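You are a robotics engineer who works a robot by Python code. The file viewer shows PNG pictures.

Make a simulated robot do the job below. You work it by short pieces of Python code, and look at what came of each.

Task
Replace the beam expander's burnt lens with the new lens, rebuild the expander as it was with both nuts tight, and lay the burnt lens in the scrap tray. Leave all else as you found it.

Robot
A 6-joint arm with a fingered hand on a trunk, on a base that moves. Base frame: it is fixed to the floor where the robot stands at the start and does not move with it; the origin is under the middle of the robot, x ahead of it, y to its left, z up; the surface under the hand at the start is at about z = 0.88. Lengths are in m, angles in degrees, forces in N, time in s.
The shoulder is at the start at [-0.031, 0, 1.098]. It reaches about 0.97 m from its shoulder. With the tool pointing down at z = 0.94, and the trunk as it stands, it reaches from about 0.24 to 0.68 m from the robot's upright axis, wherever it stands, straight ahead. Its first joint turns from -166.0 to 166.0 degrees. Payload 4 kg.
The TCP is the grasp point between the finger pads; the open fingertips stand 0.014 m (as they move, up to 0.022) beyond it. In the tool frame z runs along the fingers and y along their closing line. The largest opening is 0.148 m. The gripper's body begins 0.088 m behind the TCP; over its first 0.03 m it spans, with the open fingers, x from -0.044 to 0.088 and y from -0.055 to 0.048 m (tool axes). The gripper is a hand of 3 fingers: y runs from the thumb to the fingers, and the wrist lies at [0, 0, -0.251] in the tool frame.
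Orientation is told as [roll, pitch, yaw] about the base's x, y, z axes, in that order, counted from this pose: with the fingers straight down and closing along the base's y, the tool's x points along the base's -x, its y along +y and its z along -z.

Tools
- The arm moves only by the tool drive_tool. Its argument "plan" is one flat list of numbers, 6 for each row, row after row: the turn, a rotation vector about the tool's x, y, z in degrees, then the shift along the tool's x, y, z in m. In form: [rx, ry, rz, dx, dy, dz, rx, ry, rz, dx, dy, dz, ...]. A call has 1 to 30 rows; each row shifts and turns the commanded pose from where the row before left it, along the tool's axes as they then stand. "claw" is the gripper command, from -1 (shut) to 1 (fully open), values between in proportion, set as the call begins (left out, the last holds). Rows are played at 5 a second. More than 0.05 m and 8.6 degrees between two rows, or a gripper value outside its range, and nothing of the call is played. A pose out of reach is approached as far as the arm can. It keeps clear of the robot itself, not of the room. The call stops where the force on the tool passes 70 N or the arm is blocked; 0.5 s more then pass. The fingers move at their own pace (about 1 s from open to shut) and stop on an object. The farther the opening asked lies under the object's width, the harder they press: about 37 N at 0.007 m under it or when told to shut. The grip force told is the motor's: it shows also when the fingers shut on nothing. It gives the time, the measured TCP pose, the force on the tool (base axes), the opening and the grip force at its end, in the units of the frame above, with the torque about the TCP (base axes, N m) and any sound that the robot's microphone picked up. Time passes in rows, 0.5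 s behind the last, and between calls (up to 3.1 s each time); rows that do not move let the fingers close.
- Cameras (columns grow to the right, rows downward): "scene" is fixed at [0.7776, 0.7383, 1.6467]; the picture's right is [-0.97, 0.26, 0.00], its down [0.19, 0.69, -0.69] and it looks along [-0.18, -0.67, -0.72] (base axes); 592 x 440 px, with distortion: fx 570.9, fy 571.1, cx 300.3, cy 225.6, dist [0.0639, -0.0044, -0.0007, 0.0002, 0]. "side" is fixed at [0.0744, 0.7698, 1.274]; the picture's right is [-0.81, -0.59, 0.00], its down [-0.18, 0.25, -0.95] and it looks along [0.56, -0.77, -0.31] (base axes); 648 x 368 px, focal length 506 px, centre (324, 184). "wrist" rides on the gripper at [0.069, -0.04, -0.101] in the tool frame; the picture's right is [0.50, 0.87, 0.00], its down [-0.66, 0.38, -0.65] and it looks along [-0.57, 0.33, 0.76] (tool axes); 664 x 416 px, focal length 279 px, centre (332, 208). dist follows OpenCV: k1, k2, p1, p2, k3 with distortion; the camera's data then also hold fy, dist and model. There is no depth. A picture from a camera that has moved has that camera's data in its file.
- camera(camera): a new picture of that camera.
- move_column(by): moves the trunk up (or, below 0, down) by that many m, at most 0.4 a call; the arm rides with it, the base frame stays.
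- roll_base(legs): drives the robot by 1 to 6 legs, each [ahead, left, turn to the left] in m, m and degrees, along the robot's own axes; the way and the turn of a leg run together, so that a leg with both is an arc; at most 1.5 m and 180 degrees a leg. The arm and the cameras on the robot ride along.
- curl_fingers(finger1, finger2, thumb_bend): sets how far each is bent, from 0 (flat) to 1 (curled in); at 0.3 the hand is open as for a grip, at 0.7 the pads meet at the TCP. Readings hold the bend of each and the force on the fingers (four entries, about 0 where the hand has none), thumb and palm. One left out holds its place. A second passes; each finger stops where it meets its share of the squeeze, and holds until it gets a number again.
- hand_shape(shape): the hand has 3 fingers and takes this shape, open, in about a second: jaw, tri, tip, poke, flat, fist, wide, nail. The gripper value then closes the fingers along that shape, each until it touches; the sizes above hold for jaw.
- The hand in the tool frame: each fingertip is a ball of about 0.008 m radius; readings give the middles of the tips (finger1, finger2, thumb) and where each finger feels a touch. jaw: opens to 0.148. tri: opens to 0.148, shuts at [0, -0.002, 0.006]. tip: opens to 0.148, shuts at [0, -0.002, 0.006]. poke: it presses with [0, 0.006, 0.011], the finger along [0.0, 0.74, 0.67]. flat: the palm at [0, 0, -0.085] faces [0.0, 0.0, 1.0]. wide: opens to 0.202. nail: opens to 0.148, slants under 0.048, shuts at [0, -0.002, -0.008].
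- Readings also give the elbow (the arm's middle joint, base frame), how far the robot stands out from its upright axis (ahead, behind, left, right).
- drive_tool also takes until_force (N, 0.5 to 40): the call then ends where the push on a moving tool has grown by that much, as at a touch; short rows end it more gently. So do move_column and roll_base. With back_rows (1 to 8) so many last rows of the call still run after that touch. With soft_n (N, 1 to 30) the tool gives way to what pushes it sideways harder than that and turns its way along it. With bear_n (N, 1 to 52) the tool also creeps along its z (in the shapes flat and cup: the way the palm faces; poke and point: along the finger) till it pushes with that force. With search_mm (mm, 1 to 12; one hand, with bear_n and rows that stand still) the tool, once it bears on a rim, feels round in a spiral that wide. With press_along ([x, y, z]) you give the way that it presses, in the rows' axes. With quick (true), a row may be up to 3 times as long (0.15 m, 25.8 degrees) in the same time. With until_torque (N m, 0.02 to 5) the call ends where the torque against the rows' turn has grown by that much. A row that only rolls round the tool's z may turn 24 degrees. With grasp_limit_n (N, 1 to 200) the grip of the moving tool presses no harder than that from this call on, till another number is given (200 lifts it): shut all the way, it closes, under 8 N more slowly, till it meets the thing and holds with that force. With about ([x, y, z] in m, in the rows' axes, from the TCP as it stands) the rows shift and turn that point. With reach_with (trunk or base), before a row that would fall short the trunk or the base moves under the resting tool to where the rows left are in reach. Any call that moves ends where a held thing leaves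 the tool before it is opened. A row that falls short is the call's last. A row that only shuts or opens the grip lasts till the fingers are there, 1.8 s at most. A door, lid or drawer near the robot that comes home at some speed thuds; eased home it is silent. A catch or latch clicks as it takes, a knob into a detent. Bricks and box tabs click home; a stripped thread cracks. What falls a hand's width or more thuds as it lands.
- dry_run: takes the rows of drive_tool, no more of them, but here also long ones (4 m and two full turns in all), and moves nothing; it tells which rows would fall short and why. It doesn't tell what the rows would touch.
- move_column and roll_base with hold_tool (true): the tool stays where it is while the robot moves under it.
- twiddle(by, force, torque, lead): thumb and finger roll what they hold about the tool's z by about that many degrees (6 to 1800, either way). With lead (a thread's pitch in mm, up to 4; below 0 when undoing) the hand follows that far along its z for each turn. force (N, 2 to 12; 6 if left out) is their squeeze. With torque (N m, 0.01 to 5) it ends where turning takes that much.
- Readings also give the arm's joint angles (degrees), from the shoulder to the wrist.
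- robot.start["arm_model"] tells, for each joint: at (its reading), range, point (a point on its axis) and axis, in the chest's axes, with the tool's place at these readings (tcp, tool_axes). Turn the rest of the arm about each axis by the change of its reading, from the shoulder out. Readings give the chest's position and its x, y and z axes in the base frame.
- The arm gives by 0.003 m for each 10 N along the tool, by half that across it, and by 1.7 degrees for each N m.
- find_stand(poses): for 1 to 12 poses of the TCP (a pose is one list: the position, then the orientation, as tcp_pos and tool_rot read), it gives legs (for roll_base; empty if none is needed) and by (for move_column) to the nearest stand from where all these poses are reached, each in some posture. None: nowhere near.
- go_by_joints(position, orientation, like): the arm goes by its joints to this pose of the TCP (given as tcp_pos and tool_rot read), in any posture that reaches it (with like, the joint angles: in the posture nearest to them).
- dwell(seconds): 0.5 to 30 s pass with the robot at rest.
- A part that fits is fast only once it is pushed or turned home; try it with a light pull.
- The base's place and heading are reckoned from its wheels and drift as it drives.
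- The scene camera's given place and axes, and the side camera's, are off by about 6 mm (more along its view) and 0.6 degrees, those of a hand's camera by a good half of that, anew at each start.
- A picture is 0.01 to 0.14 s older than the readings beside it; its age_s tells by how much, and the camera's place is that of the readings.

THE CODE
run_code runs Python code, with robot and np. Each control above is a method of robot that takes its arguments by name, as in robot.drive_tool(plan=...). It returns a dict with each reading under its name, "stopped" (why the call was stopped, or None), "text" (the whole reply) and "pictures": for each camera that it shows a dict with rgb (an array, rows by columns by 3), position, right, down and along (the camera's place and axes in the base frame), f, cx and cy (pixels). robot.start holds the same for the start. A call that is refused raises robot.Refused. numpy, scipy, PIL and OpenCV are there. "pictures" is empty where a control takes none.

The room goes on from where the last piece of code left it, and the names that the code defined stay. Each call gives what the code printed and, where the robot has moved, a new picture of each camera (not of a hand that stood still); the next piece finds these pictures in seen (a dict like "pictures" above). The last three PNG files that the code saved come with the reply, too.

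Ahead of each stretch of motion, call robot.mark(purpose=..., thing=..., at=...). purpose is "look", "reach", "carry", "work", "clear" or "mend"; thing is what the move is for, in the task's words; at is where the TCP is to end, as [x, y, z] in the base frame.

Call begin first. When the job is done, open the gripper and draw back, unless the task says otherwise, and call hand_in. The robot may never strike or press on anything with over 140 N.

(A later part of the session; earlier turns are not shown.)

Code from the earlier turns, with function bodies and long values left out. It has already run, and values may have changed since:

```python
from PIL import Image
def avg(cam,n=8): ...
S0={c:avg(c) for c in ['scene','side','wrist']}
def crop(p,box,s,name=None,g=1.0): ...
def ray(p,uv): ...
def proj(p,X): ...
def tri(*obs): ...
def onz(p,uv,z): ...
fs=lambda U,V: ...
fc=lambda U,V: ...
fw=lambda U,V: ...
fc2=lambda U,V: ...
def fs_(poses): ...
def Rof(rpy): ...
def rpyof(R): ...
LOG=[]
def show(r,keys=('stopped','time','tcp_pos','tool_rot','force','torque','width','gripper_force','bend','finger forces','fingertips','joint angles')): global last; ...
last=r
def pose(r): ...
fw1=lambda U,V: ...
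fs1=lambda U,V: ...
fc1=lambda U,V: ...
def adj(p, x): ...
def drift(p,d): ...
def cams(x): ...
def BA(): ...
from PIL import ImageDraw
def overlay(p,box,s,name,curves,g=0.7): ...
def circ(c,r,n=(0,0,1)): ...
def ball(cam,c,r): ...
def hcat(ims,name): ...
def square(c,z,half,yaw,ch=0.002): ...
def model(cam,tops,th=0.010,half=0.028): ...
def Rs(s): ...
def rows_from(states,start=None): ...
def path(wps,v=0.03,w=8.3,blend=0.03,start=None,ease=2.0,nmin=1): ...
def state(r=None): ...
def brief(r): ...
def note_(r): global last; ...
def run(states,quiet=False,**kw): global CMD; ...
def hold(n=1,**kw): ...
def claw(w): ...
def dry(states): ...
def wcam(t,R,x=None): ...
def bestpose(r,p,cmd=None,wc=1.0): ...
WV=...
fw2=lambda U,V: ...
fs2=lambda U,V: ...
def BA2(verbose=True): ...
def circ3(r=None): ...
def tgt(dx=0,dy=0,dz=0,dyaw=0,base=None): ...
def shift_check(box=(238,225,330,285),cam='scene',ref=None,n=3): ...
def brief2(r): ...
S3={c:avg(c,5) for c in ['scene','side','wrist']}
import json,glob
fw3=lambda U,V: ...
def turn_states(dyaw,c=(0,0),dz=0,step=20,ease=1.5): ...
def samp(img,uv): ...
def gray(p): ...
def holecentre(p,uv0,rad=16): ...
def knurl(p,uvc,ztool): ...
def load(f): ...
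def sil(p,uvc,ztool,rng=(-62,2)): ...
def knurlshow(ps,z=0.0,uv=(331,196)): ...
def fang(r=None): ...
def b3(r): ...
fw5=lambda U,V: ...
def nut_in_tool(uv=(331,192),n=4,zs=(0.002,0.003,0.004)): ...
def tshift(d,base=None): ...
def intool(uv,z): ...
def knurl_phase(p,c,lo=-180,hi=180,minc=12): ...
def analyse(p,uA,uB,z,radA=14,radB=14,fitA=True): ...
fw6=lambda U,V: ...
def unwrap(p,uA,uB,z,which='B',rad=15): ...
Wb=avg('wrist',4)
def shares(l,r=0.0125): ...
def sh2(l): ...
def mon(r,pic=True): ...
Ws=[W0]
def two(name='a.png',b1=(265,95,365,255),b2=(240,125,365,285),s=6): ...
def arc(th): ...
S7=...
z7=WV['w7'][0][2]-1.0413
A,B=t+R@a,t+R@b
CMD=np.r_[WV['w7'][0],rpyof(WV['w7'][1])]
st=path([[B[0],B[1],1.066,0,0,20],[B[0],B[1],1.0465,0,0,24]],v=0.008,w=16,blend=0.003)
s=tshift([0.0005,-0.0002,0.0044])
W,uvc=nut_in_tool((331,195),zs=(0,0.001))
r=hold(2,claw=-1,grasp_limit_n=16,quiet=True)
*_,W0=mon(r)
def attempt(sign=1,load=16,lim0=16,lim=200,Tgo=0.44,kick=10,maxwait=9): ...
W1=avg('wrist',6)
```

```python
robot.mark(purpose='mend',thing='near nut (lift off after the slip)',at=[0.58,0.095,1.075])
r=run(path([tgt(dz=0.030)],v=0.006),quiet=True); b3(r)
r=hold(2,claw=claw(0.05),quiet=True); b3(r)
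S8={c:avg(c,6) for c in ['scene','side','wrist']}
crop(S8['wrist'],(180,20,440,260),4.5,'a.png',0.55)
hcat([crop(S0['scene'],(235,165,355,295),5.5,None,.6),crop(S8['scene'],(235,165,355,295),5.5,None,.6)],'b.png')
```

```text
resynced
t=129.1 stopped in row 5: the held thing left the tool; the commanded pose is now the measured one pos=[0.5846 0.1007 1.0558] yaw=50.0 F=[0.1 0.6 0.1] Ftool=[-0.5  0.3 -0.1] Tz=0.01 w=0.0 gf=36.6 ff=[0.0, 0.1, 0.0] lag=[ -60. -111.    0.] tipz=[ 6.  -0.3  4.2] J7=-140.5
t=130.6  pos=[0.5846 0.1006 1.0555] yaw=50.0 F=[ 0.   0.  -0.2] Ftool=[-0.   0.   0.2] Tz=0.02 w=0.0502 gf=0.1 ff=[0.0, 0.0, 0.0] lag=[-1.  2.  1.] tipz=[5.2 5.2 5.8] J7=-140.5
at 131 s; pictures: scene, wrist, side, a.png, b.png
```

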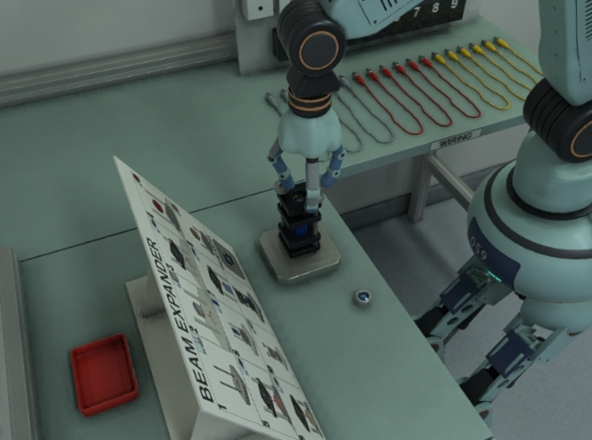

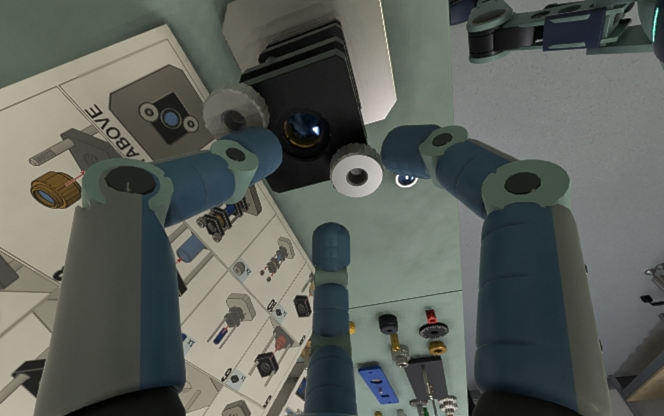

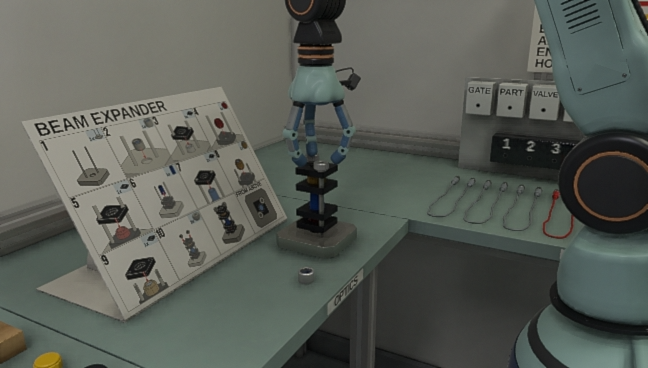

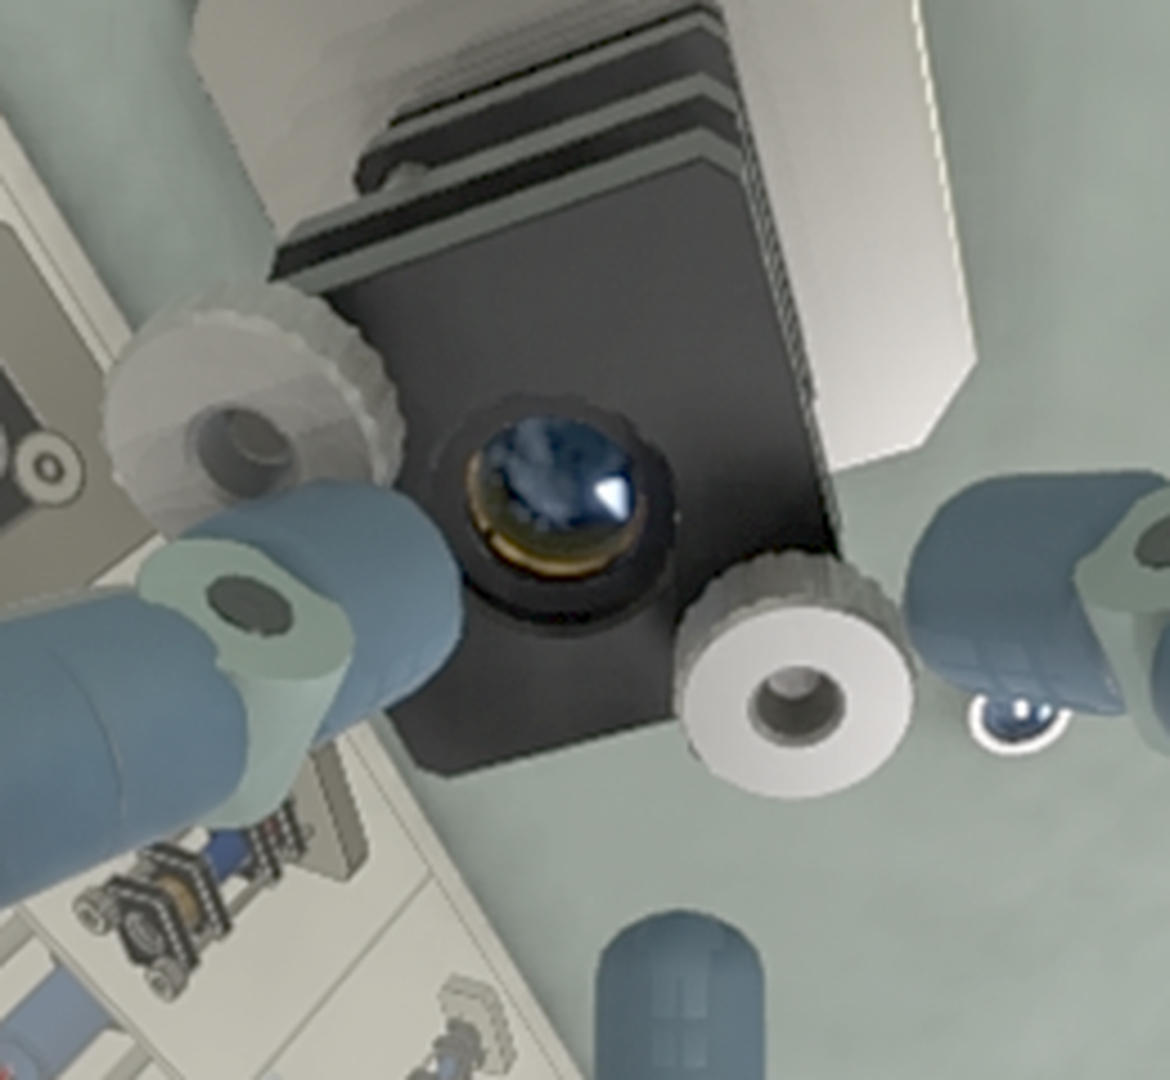

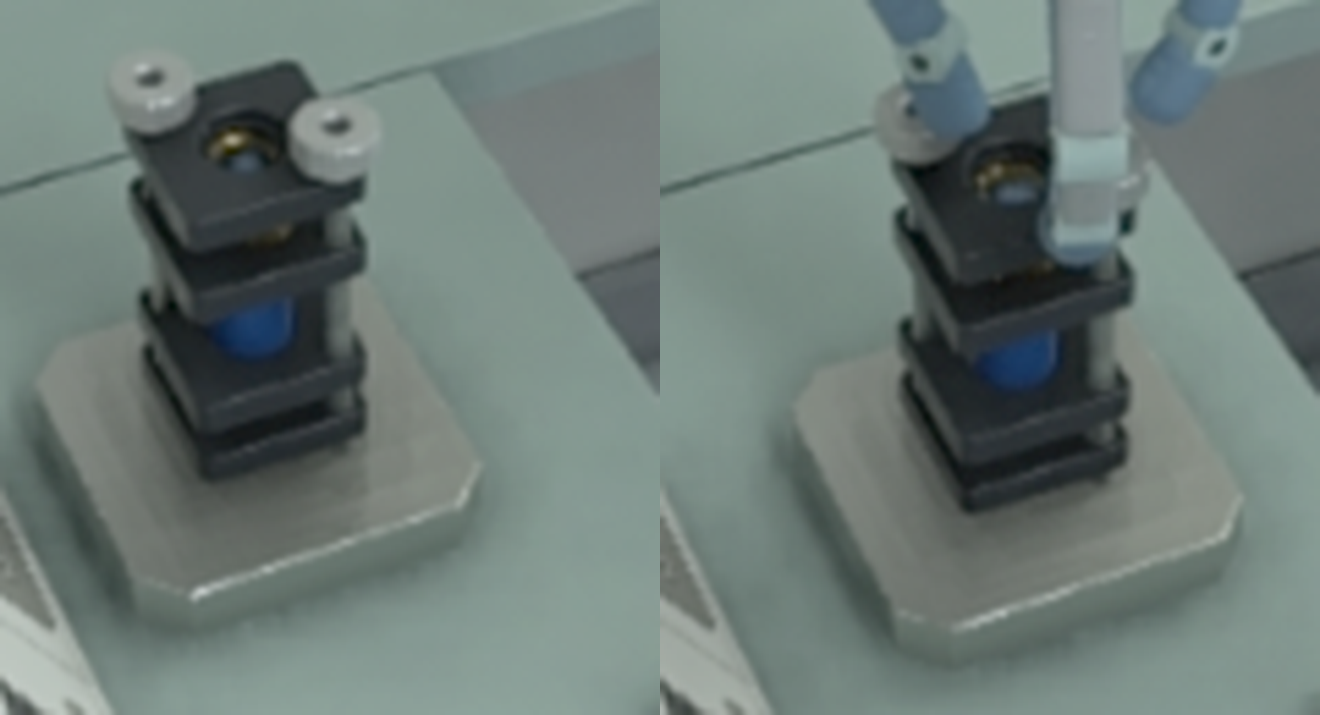

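```python
CMD=state(last)
WV['w8']=bestpose(last,S8['wrist']); z8=WV['w8'][0][2]-1.0413
fw8=lambda U,V:(180+U/4.5,20+V/4.5)
a,b=analyse(S8['wrist'],fw8(243,455),fw8(797,707),z8,fitA=False,radB=15)
t,R=WV['w8']; A,B=t+R@a,t+R@b; E=(A+B)/2; ang=np.degrees(np.arctan2(*(B-A)[[1,0]])); print(A,B,E,ang,b)
ms=[unwrap(S3['wrist'],fw3(863,305),fw3(505,898),0.019),unwrap(S7['wrist'],fw6(667,1042),fw6(523,659),z7,rad=13),unwrap(S8['wrist'],fw8(243,455),fw8(797,707),z8,rad=15)]
M=np.vstack(ms); M=(np.clip(M/180,0,1)**0.7*255).astype(np.uint8)
M=np.vstack([M[:,:360],np.zeros((6,360),np.uint8),M[:,360:]])
im=Image.fromarray(M).resize((1440,M.shape[0]*3),Image.BICUBIC).convert('RGB'); d=ImageDraw.Draw(im)
for k in range(12):
    for y0 in range(0,im.height,123): d.line([k*120,y0,k*120,y0+25],fill='red')
im.save('a.png')
```

```text
dist 0.0583 A [ 7.73  0.02 84.31] B [  1.02   0.01 212.81]
[0.6189 0.0665 1.0416] [0.5729 0.1022 1.0412] [0.5959 0.0843 1.0414] 142.22164219758852 [0.0056 0.0107 0.0145]
at 131 s; pictures: a.png
```

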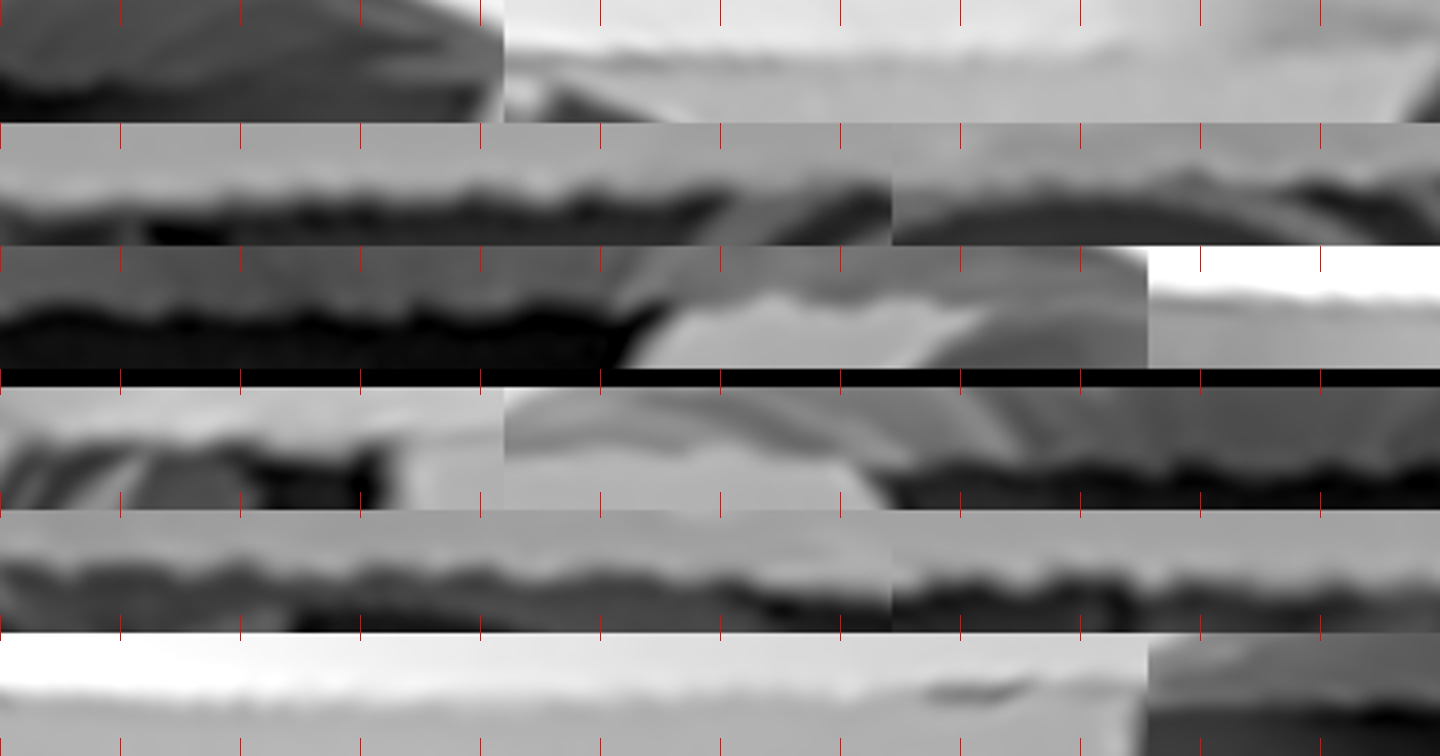

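```python
W=avg('wrist',16)
hcat([crop(W,(10,105,125,215),9,None,0.8)],'a.png')
fsx=sorted(glob.glob('pics/*_wrist.png'),key=lambda s:int(s.split('/')[1].split('_')[0])); print(len(fsx),fsx[-30:])
crop(W1,(0,110,125,225),9,'b.png',0.8)
crop(Wb if False else Ws[0],(380,130,664,416),4,'c.png',0.8)
```

```text
287 ['pics/494_wrist.png', 'pics/495_wrist.png', 'pics/496_wrist.png', 'pics/497_wrist.png', 'pics/498_wrist.png', 'pics/499_wrist.png', 'pics/503_wrist.png', 'pics/518_wrist.png', 'pics/519_wrist.png', 'pics/520_wrist.png', 'pics/521_wrist.png', 'pics/522_wrist.png', 'pics/523_wrist.png', 'pics/524_wrist.png', 'pics/525_wrist.png', 'pics/526_wrist.png', 'pics/527_wrist.png', 'pics/528_wrist.png', 'pics/529_wrist.png', 'pics/530_wrist.png', 'pics/531_wrist.png', 'pics/532_wrist.png', 'pics/533_wrist.png', 'pics/534_wrist.png', 'pics/535_wrist.png', 'pics/536_wrist.png', 'pics/537_wrist.png', 'pics/538_wrist.png', 'pics/539_wrist.png', 'pics/540_wrist.png']
at 131 s; pictures: a.png, b.png, c.png
```

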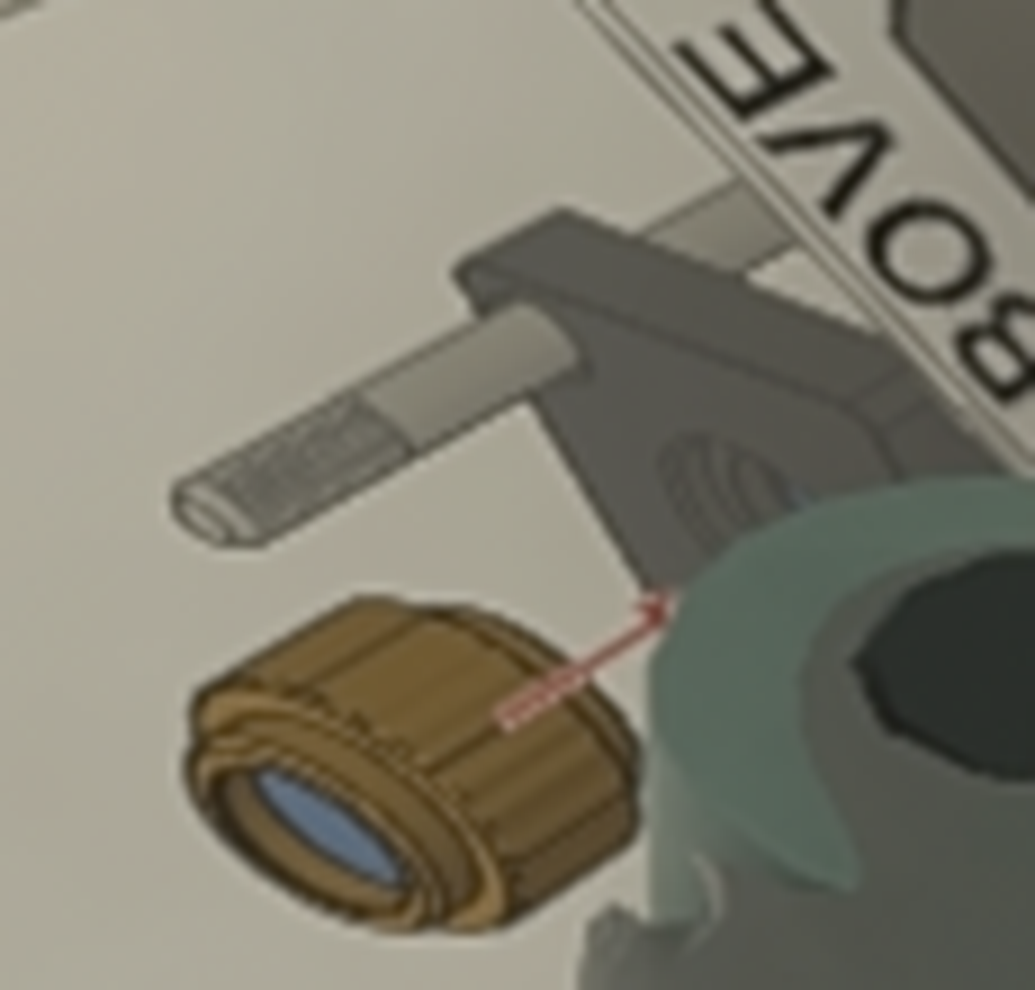

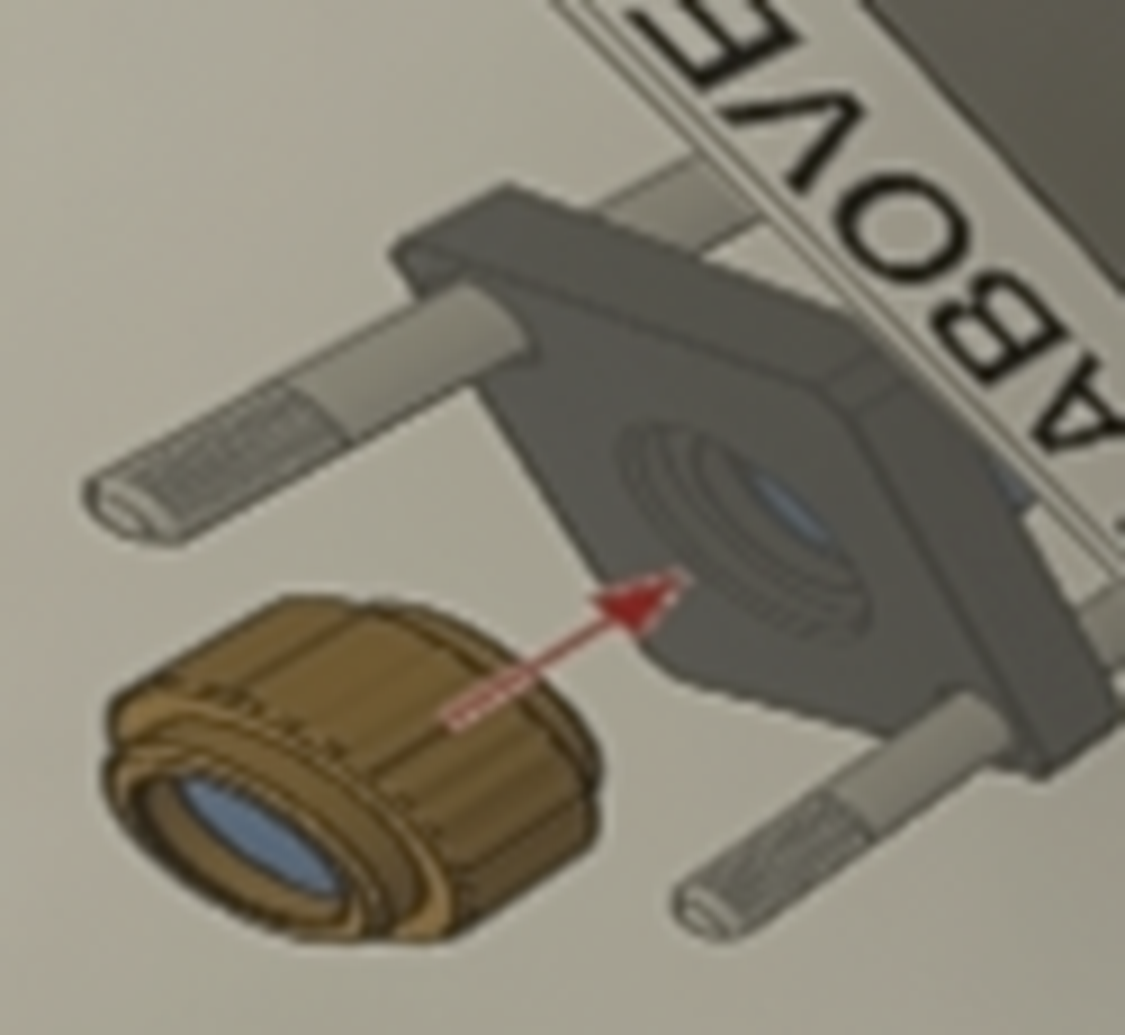

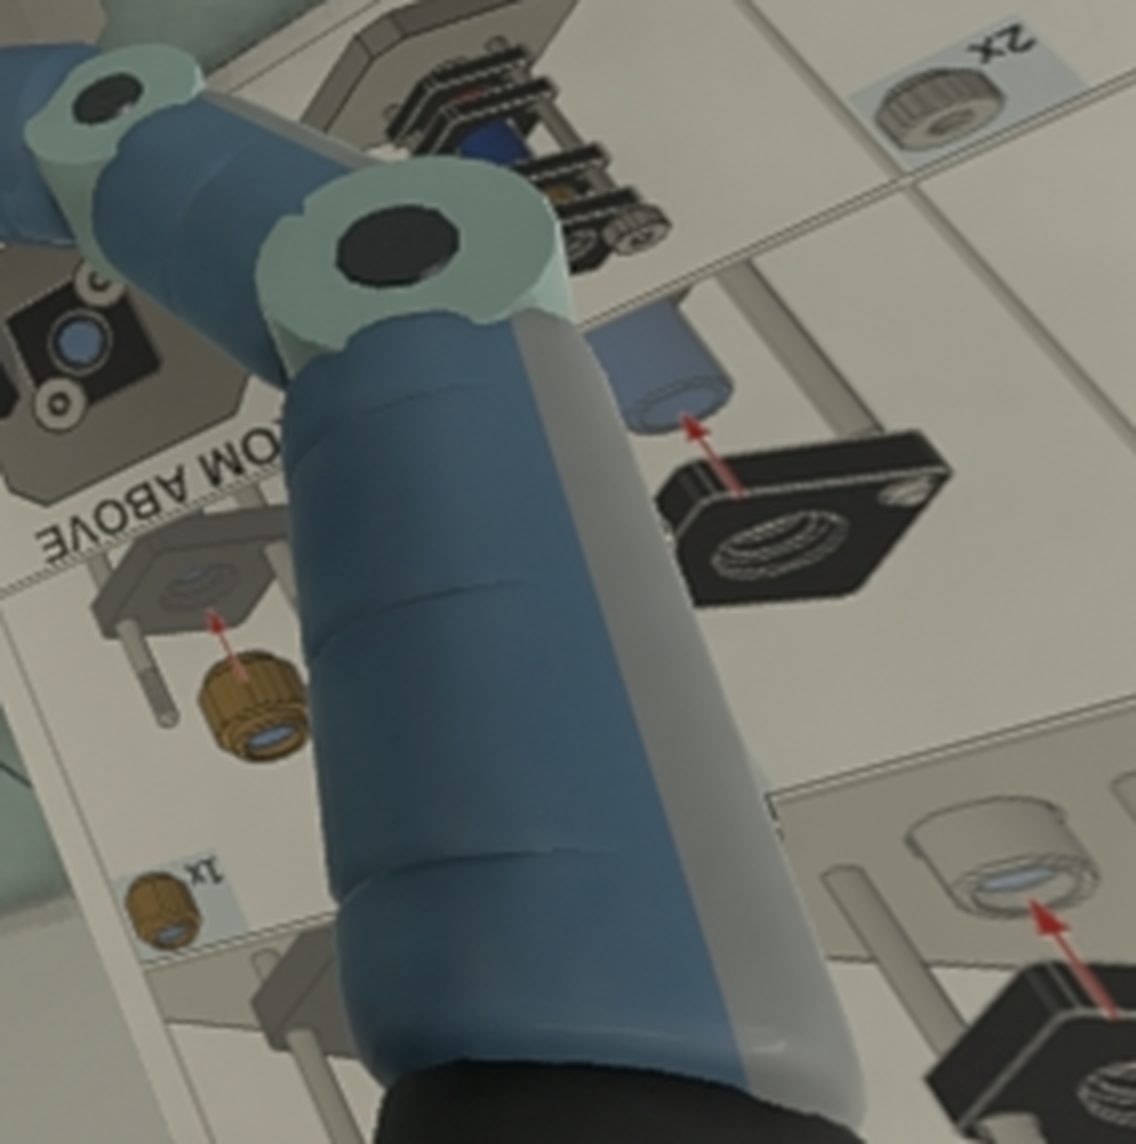

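```python
import inspect
for i,r in enumerate(LOG):
    ft=np.array(r['fingertips'])*1000
    F=np.array(r.get('mean force',r['force']))
    print(i,f"t={r['time']} {str(r['stopped'])[:28] if r['stopped'] else ''} {r['shape']} p={np.round(r['tcp_pos'],4)} yaw={r['tool_rot'][2]} cy={r['cmd'][5]:.0f} F={F.round(1)} Tz={r['torque'][2]} w={r['width']} gf={r['gripper_force']} ff={[r['finger forces'][k] for k in (0,1,4)]} lag={fang(r).round(0)} r={np.hypot(ft[:,0],ft[:,1]).round(1)} z={ft[:,2].round(1)}")
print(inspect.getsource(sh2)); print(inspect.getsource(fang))
```

```text
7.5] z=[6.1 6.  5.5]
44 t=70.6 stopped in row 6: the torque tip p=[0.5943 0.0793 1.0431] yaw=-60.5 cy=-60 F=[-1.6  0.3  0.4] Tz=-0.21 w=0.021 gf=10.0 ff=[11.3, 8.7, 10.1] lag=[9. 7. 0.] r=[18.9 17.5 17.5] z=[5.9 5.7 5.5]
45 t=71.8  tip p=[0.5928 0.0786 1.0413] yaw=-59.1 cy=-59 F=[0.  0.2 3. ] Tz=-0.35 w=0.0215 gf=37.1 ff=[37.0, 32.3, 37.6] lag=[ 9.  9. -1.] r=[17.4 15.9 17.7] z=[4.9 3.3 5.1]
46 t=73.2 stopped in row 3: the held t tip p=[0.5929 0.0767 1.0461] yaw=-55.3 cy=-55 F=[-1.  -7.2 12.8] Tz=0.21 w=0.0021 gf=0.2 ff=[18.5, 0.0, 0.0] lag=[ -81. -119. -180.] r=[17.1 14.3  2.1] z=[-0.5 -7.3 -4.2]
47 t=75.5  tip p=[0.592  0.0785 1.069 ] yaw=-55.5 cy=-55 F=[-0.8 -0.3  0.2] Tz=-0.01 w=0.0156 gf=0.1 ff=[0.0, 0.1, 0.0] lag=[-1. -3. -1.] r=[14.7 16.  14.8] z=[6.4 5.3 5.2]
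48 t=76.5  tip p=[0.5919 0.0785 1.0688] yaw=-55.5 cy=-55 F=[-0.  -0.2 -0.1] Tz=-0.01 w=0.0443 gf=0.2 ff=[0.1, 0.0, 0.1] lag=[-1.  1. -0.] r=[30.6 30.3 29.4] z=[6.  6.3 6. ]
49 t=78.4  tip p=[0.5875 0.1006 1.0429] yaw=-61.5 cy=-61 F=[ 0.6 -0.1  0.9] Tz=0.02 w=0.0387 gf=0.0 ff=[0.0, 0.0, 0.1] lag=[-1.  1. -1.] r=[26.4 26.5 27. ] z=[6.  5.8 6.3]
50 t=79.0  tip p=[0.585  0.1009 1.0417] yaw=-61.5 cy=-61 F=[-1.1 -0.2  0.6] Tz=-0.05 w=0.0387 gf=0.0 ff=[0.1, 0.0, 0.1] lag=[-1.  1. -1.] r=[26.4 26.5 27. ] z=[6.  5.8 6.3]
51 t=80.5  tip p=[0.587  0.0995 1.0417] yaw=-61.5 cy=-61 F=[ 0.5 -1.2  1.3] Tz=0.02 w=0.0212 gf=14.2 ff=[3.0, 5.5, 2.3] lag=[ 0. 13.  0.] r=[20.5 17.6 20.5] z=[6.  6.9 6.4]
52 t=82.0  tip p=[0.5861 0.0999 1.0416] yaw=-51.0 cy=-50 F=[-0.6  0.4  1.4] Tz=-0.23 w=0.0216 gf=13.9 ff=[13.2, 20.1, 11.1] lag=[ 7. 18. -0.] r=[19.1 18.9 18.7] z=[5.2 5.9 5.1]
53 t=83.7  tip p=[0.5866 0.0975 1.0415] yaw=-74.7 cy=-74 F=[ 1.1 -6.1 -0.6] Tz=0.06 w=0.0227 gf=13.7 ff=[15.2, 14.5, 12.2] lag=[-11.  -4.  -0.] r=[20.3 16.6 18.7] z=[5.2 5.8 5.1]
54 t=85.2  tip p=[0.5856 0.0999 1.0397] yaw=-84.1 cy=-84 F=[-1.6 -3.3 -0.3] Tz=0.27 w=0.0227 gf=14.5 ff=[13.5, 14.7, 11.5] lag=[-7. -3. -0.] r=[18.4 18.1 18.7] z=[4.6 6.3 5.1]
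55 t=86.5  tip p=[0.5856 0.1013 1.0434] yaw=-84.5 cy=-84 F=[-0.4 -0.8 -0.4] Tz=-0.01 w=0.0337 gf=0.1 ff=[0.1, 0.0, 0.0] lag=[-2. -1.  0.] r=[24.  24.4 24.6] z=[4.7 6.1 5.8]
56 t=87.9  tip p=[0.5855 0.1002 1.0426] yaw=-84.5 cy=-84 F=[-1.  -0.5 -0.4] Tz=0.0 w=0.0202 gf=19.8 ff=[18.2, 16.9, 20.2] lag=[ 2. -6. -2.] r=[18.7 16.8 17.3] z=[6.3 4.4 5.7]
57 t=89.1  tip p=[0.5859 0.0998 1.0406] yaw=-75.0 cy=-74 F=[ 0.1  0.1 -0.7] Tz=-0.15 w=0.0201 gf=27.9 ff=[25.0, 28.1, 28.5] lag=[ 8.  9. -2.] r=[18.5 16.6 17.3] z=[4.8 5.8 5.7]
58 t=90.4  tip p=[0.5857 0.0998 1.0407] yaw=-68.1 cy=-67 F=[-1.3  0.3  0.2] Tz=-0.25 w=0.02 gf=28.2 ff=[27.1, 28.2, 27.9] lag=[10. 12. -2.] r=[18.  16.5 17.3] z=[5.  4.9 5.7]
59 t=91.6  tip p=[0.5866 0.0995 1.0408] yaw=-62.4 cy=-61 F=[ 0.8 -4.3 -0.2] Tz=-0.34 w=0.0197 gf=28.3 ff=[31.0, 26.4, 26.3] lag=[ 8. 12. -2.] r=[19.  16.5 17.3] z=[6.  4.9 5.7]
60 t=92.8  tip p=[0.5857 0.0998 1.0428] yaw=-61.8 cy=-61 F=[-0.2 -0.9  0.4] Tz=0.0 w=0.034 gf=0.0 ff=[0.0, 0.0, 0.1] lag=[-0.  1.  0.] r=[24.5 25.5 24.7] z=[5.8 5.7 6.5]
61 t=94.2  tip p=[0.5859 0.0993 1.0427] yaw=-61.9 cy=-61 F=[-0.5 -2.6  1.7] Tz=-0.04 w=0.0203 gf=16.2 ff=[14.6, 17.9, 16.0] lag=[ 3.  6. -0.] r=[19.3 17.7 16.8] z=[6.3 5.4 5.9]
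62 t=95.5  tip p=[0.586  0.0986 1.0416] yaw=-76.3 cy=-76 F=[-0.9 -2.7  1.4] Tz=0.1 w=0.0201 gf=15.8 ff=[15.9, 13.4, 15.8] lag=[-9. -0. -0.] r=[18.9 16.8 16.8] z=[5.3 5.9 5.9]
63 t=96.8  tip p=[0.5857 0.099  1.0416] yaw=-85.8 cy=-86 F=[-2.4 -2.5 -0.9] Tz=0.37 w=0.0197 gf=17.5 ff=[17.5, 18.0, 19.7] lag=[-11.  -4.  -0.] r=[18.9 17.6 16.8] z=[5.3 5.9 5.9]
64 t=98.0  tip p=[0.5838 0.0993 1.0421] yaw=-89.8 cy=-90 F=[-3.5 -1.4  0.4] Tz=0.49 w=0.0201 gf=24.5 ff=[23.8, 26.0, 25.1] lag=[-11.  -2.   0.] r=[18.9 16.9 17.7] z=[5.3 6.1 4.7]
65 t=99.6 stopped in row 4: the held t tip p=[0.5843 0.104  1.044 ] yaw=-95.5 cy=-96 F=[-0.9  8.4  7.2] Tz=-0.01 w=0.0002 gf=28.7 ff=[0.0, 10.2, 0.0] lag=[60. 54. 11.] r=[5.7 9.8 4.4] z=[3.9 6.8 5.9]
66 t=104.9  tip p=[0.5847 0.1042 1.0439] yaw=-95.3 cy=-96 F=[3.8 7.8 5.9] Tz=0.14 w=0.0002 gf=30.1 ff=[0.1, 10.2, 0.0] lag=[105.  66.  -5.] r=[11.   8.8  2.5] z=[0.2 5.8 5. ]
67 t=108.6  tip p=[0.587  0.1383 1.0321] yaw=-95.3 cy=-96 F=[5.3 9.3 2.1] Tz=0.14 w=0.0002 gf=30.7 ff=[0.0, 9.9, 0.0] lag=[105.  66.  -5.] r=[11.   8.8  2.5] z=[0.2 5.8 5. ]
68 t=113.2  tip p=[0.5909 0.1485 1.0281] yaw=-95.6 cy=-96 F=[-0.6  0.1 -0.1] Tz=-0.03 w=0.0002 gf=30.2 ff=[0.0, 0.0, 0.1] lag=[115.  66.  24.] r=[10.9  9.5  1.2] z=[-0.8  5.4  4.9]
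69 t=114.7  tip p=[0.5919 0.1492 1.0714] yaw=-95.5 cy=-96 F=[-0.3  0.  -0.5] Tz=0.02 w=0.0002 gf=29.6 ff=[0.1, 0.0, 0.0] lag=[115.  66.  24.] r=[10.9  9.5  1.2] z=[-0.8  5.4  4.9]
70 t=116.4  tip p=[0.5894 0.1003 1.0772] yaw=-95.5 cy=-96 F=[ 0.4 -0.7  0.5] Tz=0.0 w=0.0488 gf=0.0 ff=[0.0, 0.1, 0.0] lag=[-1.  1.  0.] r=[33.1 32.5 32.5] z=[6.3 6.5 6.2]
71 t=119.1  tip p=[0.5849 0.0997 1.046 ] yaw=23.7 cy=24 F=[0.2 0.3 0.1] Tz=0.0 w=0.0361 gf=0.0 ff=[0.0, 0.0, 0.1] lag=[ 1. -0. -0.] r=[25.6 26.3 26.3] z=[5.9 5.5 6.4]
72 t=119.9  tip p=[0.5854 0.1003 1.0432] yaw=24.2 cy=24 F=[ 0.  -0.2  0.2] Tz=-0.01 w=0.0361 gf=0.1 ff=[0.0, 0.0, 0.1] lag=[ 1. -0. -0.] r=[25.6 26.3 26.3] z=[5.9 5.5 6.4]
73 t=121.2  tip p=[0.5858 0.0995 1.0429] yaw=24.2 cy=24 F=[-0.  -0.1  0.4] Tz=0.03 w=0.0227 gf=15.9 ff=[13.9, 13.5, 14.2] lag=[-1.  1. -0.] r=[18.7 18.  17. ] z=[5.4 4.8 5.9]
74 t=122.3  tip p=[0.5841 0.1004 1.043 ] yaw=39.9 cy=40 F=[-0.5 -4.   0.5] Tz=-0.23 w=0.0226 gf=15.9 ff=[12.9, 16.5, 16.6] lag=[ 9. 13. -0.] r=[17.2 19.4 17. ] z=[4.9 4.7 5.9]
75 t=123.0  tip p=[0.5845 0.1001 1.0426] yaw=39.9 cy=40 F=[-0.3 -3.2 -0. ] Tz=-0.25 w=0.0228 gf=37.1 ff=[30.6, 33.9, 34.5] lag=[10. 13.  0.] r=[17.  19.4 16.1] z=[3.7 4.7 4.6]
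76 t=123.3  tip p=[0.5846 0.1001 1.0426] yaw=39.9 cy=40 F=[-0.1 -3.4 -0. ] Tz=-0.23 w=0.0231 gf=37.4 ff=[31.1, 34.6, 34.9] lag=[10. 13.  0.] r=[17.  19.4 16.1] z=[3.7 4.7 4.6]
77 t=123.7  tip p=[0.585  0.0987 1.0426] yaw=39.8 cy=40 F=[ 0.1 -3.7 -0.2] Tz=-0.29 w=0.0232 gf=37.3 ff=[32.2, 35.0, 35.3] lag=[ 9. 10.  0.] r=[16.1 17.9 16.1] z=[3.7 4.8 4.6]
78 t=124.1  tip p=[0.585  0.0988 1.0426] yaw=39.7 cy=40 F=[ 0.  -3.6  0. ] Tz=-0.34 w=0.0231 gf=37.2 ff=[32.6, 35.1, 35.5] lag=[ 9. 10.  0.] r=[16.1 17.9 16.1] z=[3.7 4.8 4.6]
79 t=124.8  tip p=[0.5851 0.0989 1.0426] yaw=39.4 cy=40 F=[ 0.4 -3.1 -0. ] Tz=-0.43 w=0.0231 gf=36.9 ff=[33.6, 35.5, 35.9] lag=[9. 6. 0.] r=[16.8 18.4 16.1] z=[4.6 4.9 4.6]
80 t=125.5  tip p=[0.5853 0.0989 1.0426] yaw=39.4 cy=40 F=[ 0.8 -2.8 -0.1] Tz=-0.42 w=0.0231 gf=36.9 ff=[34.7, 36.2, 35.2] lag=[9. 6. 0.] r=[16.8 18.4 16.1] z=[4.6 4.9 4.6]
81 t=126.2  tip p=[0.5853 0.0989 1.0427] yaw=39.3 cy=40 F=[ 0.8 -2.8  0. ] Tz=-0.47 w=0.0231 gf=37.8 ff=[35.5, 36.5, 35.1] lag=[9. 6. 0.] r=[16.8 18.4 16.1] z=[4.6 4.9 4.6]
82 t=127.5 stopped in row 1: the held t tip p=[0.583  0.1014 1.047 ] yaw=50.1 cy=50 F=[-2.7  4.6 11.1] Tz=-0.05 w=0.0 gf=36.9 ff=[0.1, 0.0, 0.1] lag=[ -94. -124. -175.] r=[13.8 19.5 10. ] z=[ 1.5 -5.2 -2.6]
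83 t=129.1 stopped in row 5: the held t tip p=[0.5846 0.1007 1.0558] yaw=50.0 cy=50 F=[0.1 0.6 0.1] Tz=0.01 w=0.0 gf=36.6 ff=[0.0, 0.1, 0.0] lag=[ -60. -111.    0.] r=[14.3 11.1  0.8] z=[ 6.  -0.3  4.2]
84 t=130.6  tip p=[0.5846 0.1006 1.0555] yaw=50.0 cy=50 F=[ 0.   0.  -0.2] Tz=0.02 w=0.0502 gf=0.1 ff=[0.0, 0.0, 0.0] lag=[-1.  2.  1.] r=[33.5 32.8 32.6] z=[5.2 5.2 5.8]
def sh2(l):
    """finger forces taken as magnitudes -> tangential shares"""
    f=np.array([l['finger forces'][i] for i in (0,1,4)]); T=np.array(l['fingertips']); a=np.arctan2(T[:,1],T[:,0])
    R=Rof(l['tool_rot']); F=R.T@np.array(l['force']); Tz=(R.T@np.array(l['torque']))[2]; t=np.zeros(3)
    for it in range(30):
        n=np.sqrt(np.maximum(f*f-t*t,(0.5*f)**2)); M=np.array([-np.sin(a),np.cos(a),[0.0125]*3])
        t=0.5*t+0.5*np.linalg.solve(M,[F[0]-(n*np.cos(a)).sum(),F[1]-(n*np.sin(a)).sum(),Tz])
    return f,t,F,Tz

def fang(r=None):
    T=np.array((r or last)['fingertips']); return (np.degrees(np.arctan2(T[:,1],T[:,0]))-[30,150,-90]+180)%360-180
at 131 s; pictures: none, as the robot has not moved
```

```python
for i,r in enumerate(LOG[:45]):
    ft=np.array(r['fingertips'])*1000
    F=np.array(r.get('mean force',r['force']))
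    print(i,f"t={r['time']} {str(r['stopped'])[:40] if r['stopped'] else ''} {r['shape']} p={np.round(r['tcp_pos'],4)} yaw={r['tool_rot'][2]} cy={r['cmd'][5]:.0f} F={F.round(1)} Tz={r['torque'][2]} w={r['width']} gf={r['gripper_force']} ff={[r['finger forces'][k] for k in (0,1,4)]} lag={fang(r).round(0)} r={np.hypot(ft[:,0],ft[:,1]).round(1)} z={ft[:,2].round(1)}")
for i,r in enumerate(LOG):
    if 'roll' in r['text'] and ('twid' in r['text'] or 'rolled' in r['text'] or 'stroke' in r['text']): print(i,r['text'])
```

```text
.9 18. ] z=[3.9 6.3 5.7]
5 t=11.2  jaw p=[0.6004 0.0789 1.041 ] yaw=114.8 cy=-245 F=[-3.7  0.7  0.1] Tz=-0.09 w=0.0234 gf=25.4 ff=[21.9, 25.7, 20.5] lag=[ 4.  7. -3.] r=[18.2 17.8 18. ] z=[3.9 6.4 4.9]
6 t=11.9  jaw p=[0.6001 0.0794 1.0411] yaw=117.0 cy=-242 F=[-3.  -0.7 -0.2] Tz=-0.17 w=0.0234 gf=24.9 ff=[22.3, 25.4, 20.7] lag=[ 9. -1. -3.] r=[17.1 17.7 18. ] z=[5.  5.9 4.9]
7 t=12.6  jaw p=[0.6    0.0792 1.0412] yaw=119.6 cy=-240 F=[-1.4 -1.9 -0.1] Tz=-0.2 w=0.0234 gf=24.7 ff=[22.4, 24.5, 21.9] lag=[ 9.  0. -3.] r=[17.1 16.6 18. ] z=[5.  6.2 4.9]
8 t=13.2  jaw p=[0.6    0.0794 1.0412] yaw=123.6 cy=-236 F=[-4.2  0.9  1. ] Tz=-0.13 w=0.0232 gf=25.2 ff=[23.3, 24.3, 20.3] lag=[10.  5. -3.] r=[17.8 16.6 18. ] z=[4.6 5.8 4.9]
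9 t=13.9  jaw p=[0.5997 0.0796 1.0411] yaw=127.5 cy=-232 F=[-4.2  1.   0.7] Tz=-0.26 w=0.0232 gf=25.4 ff=[24.6, 23.3, 21.1] lag=[10.  5. -3.] r=[16.8 16.6 18. ] z=[5.3 5.3 4.9]
10 t=14.7  jaw p=[0.5985 0.0812 1.0408] yaw=131.4 cy=-228 F=[-3.7  0.1 -0.6] Tz=-0.34 w=0.023 gf=25.2 ff=[26.0, 23.6, 21.3] lag=[10.  7. -0.] r=[18.5 16.  18.1] z=[4.  4.5 4.4]
11 t=15.6  jaw p=[0.5981 0.0813 1.0408] yaw=135.1 cy=-224 F=[-4.4  0.2 -0.7] Tz=-0.41 w=0.0234 gf=24.9 ff=[28.8, 23.3, 23.2] lag=[10.  7.  0.] r=[18.5 16.  17.9] z=[4.  4.5 4.4]
12 t=16.5  jaw p=[0.597  0.0797 1.0407] yaw=139.6 cy=-220 F=[-8.3  2.   0.2] Tz=-0.37 w=0.0231 gf=24.7 ff=[34.0, 21.8, 22.8] lag=[9. 5. 0.] r=[19.5 14.2 17.9] z=[5.6 5.  4.4]
13 t=17.6 stopped in row 2: the held thing left th jaw p=[0.6023 0.0805 1.0502] yaw=143.6 cy=-216 F=[ 1.7 -4.6 17.1] Tz=0.04 w=0.0001 gf=12.7 ff=[0.0, 14.3, 12.6] lag=[ -43. -132.    3.] r=[13.2  8.3  7.5] z=[ 6.3 -0.3 -0.2]
14 t=18.5  jaw p=[0.6026 0.0825 1.0506] yaw=143.6 cy=-216 F=[1.  1.6 1.9] Tz=0.01 w=0.0001 gf=24.7 ff=[0.0, 0.0, 0.1] lag=[ -90. -125. -180.] r=[13.7 17.   5.3] z=[ 1.6 -4.5 -0.8]
15 t=19.9  jaw p=[0.5981 0.082  1.0595] yaw=143.6 cy=-216 F=[ 0.4 -0.7  0.4] Tz=0.02 w=0.0423 gf=0.0 ff=[0.1, 0.0, 0.0] lag=[0. 1. 1.] r=[28.4 28.1 27.4] z=[5.4 5.9 4.9]
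16 t=21.3  jaw p=[0.5927 0.0801 1.0436] yaw=143.6 cy=-216 F=[ 0.   0.1 -0.4] Tz=-0.01 w=0.0417 gf=0.2 ff=[0.0, 0.0, 0.0] lag=[ 0. -1.  1.] r=[28.4 28.5 27.4] z=[5.4 5.5 4.9]
17 t=22.8  jaw p=[0.5929 0.08   1.0436] yaw=143.6 cy=-216 F=[ 0.2 -0.1  0.1] Tz=0.03 w=0.0228 gf=5.6 ff=[5.7, 4.3, 5.5] lag=[-1. -1.  1.] r=[18.4 17.4 20.1] z=[6.4 4.9 6. ]
18 t=24.7 stopped in row 7: the torque grew by the jaw p=[0.5931 0.0799 1.0432] yaw=164.5 cy=-196 F=[-0.9  0.2  0. ] Tz=-0.14 w=0.0235 gf=8.3 ff=[10.0, 7.1, 7.0] lag=[ 8.  8. -1.] r=[18.2 16.5 20.5] z=[6.2 4.5 5.3]
19 t=26.2  jaw p=[0.593  0.0786 1.0436] yaw=164.5 cy=-196 F=[-1.1 -2.2  0.2] Tz=-0.1 w=0.0232 gf=7.8 ff=[9.2, 5.2, 8.4] lag=[ 8. -8. -1.] r=[17.7 15.8 20.5] z=[5.4 5.2 5.3]
20 t=27.5  jaw p=[0.5942 0.0799 1.0432] yaw=164.8 cy=-196 F=[-0.1 -0.9  0.3] Tz=-0.02 w=0.033 gf=0.1 ff=[0.0, 0.0, 0.1] lag=[-0. -0. -0.] r=[24.4 24.3 24.8] z=[5.3 6.2 6. ]
21 t=28.3  jaw p=[0.5955 0.0789 1.0417] yaw=164.8 cy=-196 F=[ 0.1  0.4 -0.2] Tz=0.01 w=0.0338 gf=0.0 ff=[0.0, 0.1, 0.0] lag=[-0. -3. -0.] r=[24.4 25.5 24.8] z=[5.3 5.7 6. ]
22 t=29.5  jaw p=[0.596  0.0792 1.0412] yaw=164.8 cy=-196 F=[1.  0.6 0.2] Tz=-0.02 w=0.0233 gf=26.5 ff=[23.6, 21.9, 23.6] lag=[-2. -4. -0.] r=[17.6 17.7 17. ] z=[4.1 4.6 5.7]
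23 t=30.2  jaw p=[0.5952 0.08   1.0405] yaw=-173.3 cy=-174 F=[ 3.5  2.2 -0.3] Tz=-0.18 w=0.0233 gf=36.7 ff=[26.3, 28.1, 30.0] lag=[16. 18. -0.] r=[17.3 18.7 17. ] z=[5.1 5.1 5.7]
24 t=31.4  jaw p=[0.5953 0.0793 1.0399] yaw=-173.3 cy=-174 F=[ 0.7  0.7 -0.2] Tz=-0.01 w=0.0303 gf=0.1 ff=[0.1, 0.0, 0.1] lag=[12. 15. -1.] r=[20.7 22.4 20.3] z=[4.8 4.9 5.2]
25 t=32.1  jaw p=[0.5951 0.0791 1.0399] yaw=-173.2 cy=-174 F=[ 0.2 -0.1  0.2] Tz=-0.03 w=0.0241 gf=9.9 ff=[4.2, 4.6, 3.9] lag=[ 1.  3. -2.] r=[19.1 17.9 18.9] z=[4.8 5.8 4.9]
26 t=33.4  jaw p=[0.5957 0.0794 1.0401] yaw=-153.5 cy=-154 F=[ 2.3 -0.5 -0.4] Tz=-0.21 w=0.0233 gf=14.1 ff=[15.9, 11.4, 11.6] lag=[14. 13.  1.] r=[16.9 17.4 18.5] z=[5.5 4.9 5.1]
27 t=34.1  jaw p=[0.5955 0.0791 1.0403] yaw=-153.7 cy=-154 F=[ 1.4 -0.5 -0.4] Tz=-0.22 w=0.023 gf=13.8 ff=[16.9, 11.8, 12.1] lag=[11. 14.  1.] r=[18.  17.3 18.5] z=[5.1 6.8 5.1]
28 t=34.8  jaw p=[0.5952 0.0789 1.0403] yaw=-153.8 cy=-154 F=[ 0.7 -1.5  0.1] Tz=-0.27 w=0.0232 gf=14.4 ff=[18.8, 12.0, 12.8] lag=[10. 10.  1.] r=[17.4 17.5 19. ] z=[5.  5.5 5.4]
29 t=35.5  jaw p=[0.5951 0.0788 1.0404] yaw=-153.8 cy=-154 F=[ 0.2 -2.1  0.1] Tz=-0.29 w=0.0232 gf=13.9 ff=[18.6, 12.4, 12.8] lag=[8. 5. 1.] r=[17.8 17.7 19. ] z=[5.1 4.2 5.4]
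30 t=37.0  jaw p=[0.595  0.0791 1.04  ] yaw=-149.9 cy=-150 F=[-1.3 -2.3 -3.5] Tz=-0.47 w=0.0235 gf=36.8 ff=[36.7, 33.0, 36.1] lag=[12.  9.  0.] r=[17.3 15.8 18.2] z=[4.  5.4 2.8]
31 t=38.3  jaw p=[0.595  0.0791 1.0401] yaw=-146.5 cy=-146 F=[-1.3 -1.6 -2.9] Tz=-0.57 w=0.0235 gf=37.3 ff=[39.8, 34.3, 36.7] lag=[12.  9.  2.] r=[17.3 15.8 17.1] z=[4.  5.4 3.8]
32 t=39.6  jaw p=[0.5924 0.0849 1.0431] yaw=-141.5 cy=-142 F=[ 1.6  6.4 -1.8] Tz=0.07 w=0.0153 gf=36.7 ff=[0.0, 0.1, 12.6] lag=[-125. -140.  178.] r=[22.6 23.8  8.5] z=[-16.4 -21.2 -12.2]
33 t=41.5 stopped in row 2: the held thing left th jaw p=[0.5924 0.0837 1.0436] yaw=-141.2 cy=-141 F=[-3.   7.6  0.2] Tz=-0.01 w=0.0 gf=37.0 ff=[0.1, 0.0, 0.1] lag=[-124. -145. -180.] r=[22.4 23.  11.7] z=[ -9.  -14.9  -7.9]
34 t=44.7  jaw p=[0.5908 0.0968 1.0431] yaw=-141.2 cy=-141 F=[-2.3  6.3 -2.9] Tz=0.03 w=0.0 gf=37.2 ff=[0.0, 0.0, 0.0] lag=[-124. -145. -180.] r=[22.4 23.  11.7] z=[ -9.  -14.9  -7.9]
35 t=47.9  jaw p=[0.5886 0.1081 1.0388] yaw=-141.2 cy=-141 F=[-4.4  5.6 -4.6] Tz=-0.04 w=0.0 gf=36.8 ff=[0.0, 0.0, 0.1] lag=[-123. -145. -177.] r=[22.5 23.  12.3] z=[ -8.5 -14.9  -8.1]
36 t=51.2  jaw p=[0.5859 0.1121 1.0382] yaw=-141.1 cy=-141 F=[-0.3  0.5 -0.5] Tz=0.0 w=0.0 gf=37.1 ff=[0.0, 0.1, 0.1] lag=[ -77. -130.   45.] r=[15.8 13.3  0.6] z=[ 5.2 -2.   3.4]
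37 t=53.1  jaw p=[0.5936 0.0825 1.0749] yaw=-141.1 cy=-141 F=[ 0.3 -0.1  0. ] Tz=0.01 w=0.0 gf=37.5 ff=[0.0, 0.1, 0.1] lag=[ -70. -128.   45.] r=[15.  11.8  0.6] z=[ 5.5 -1.6  3.4]
38 t=54.1  tip p=[0.5936 0.0826 1.0749] yaw=-141.1 cy=-141 F=[-0.6  0.9 -0.2] Tz=-0.02 w=0.1392 gf=0.1 ff=[0.1, 0.1, 0.0] lag=[ 0. -1.  0.] r=[78.5 77.4 78.9] z=[8. 8. 7.]
39 t=58.8  tip p=[0.5923 0.0792 1.045 ] yaw=-141.2 cy=-141 F=[ 0.1 -0.8  1. ] Tz=-0.01 w=0.0359 gf=0.1 ff=[0.0, 0.0, 0.1] lag=[-0. -0.  0.] r=[25.4 25.4 25.9] z=[6.3 6.5 6. ]
40 t=59.3  tip p=[0.5939 0.078  1.0423] yaw=-141.2 cy=-141 F=[0.3 0.5 1.3] Tz=-0.03 w=0.0357 gf=0.0 ff=[1.1, 0.1, 0.1] lag=[-0. -0.  0.] r=[25.4 25.4 25.9] z=[6.3 6.5 6. ]
41 t=66.2  tip p=[0.5923 0.0778 1.0419] yaw=-81.3 cy=-141 F=[ 1.8  0.8 -0.1] Tz=-0.03 w=0.0315 gf=0.0 ff=[0.2, 0.0, 0.1] lag=[ 11. -28.   0.] r=[21.8 22.  24. ] z=[5.2 3.2 6.3]
42 t=67.1  tip p=[0.5943 0.079  1.0435] yaw=-81.3 cy=-81 F=[ 0.2  0.2 -0.2] Tz=-0.03 w=0.0363 gf=0.2 ff=[0.0, 0.0, 0.0] lag=[ 4.  0. -0.] r=[26.  25.5 26.1] z=[5.5 5.4 6. ]
43 t=68.5  tip p=[0.5939 0.0793 1.0434] yaw=-81.3 cy=-81 F=[-0.3  0.4 -0.1] Tz=-0.01 w=0.0209 gf=7.3 ff=[6.6, 5.4, 6.7] lag=[2. 2. 0.] r=[18.6 19.  17.5] z=[6.1 6.  5.5]
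44 t=70.6 stopped in row 6: the torque grew by the tip p=[0.5943 0.0793 1.0431] yaw=-60.5 cy=-60 F=[-1.6  0.3  0.4] Tz=-0.21 w=0.021 gf=10.0 ff=[11.3, 8.7, 10.1] lag=[9. 7. 0.] r=[18.9 17.5 17.5] z=[5.9 5.7 5.5]
41 time: 66.2
tcp_pos: [0.5923, 0.0778, 1.0419]
tool_rot: [0.0, 0.1, -81.3]
force: [-0.4, 0.0, 0.3]
mean force: [1.81, 0.82, -0.07]
torque: [0.05, 0.0, -0.03]
width: 0.0315
gripper_force: 0.0
shape: tip
bend: [0.63, 0.65, 0.61]
finger forces: [0.2, 0.0, 0.1, 0.1, 0.1, 0.0]
fingertips: [[0.0164, 0.0143, 0.0052], [-0.0116, 0.0187, 0.0032], [0.0, -0.024, 0.0063]]
joint angles: [11.5, 8.8, 0.0, 104.5, 2.4, 58.1, -12.7]
elbow: [0.279, 0.0982, 1.4453]
trunk travel left (down, up): [-0.25, 0.067]
robot x, y, heading: [0.1627, 0.097, 8.6]
stands out: [0.475, 0.293, 0.343, 0.26]
chest position: [0.103, 0.0888, 1.1038]
chest axes: [[0.9769, 0.1482, -0.1542], [-0.15, 0.9887, 0.0], [0.1524, 0.0231, 0.988]]
fingers rolled: -60.0
strokes: 1
at 131 s; pictures: none, as the robot has not moved
```

```python
print(CMD, A,B,E,ang)
W=avg('wrist',4); print(W.keys())
from PIL import Image
Image.fromarray(np.clip(W['rgb'],0,255).astype(np.uint8)).resize((1328,832),Image.LANCZOS).save('w.png')
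S=avg('scene',3); Image.fromarray(np.clip(S['rgb'],0,255).astype(np.uint8)).resize((1184,880),Image.LANCZOS).save('s.png')
D=avg('side',3); Image.fromarray(np.clip(D['rgb'],0,255).astype(np.uint8)).resize((1296,736),Image.LANCZOS).save('d.png')
```

```text
[ 0.5846  0.1006  1.0555 -0.4     0.     50.    ] [0.6189 0.0665 1.0416] [0.5729 0.1022 1.0412] [0.5959 0.0843 1.0414] 142.22164219758852
dict_keys(['position', 'right', 'down', 'along', 'f', 'cx', 'cy', 'age_s', 'rgb'])
at 131 s; pictures: w.png, s.png, d.png
```

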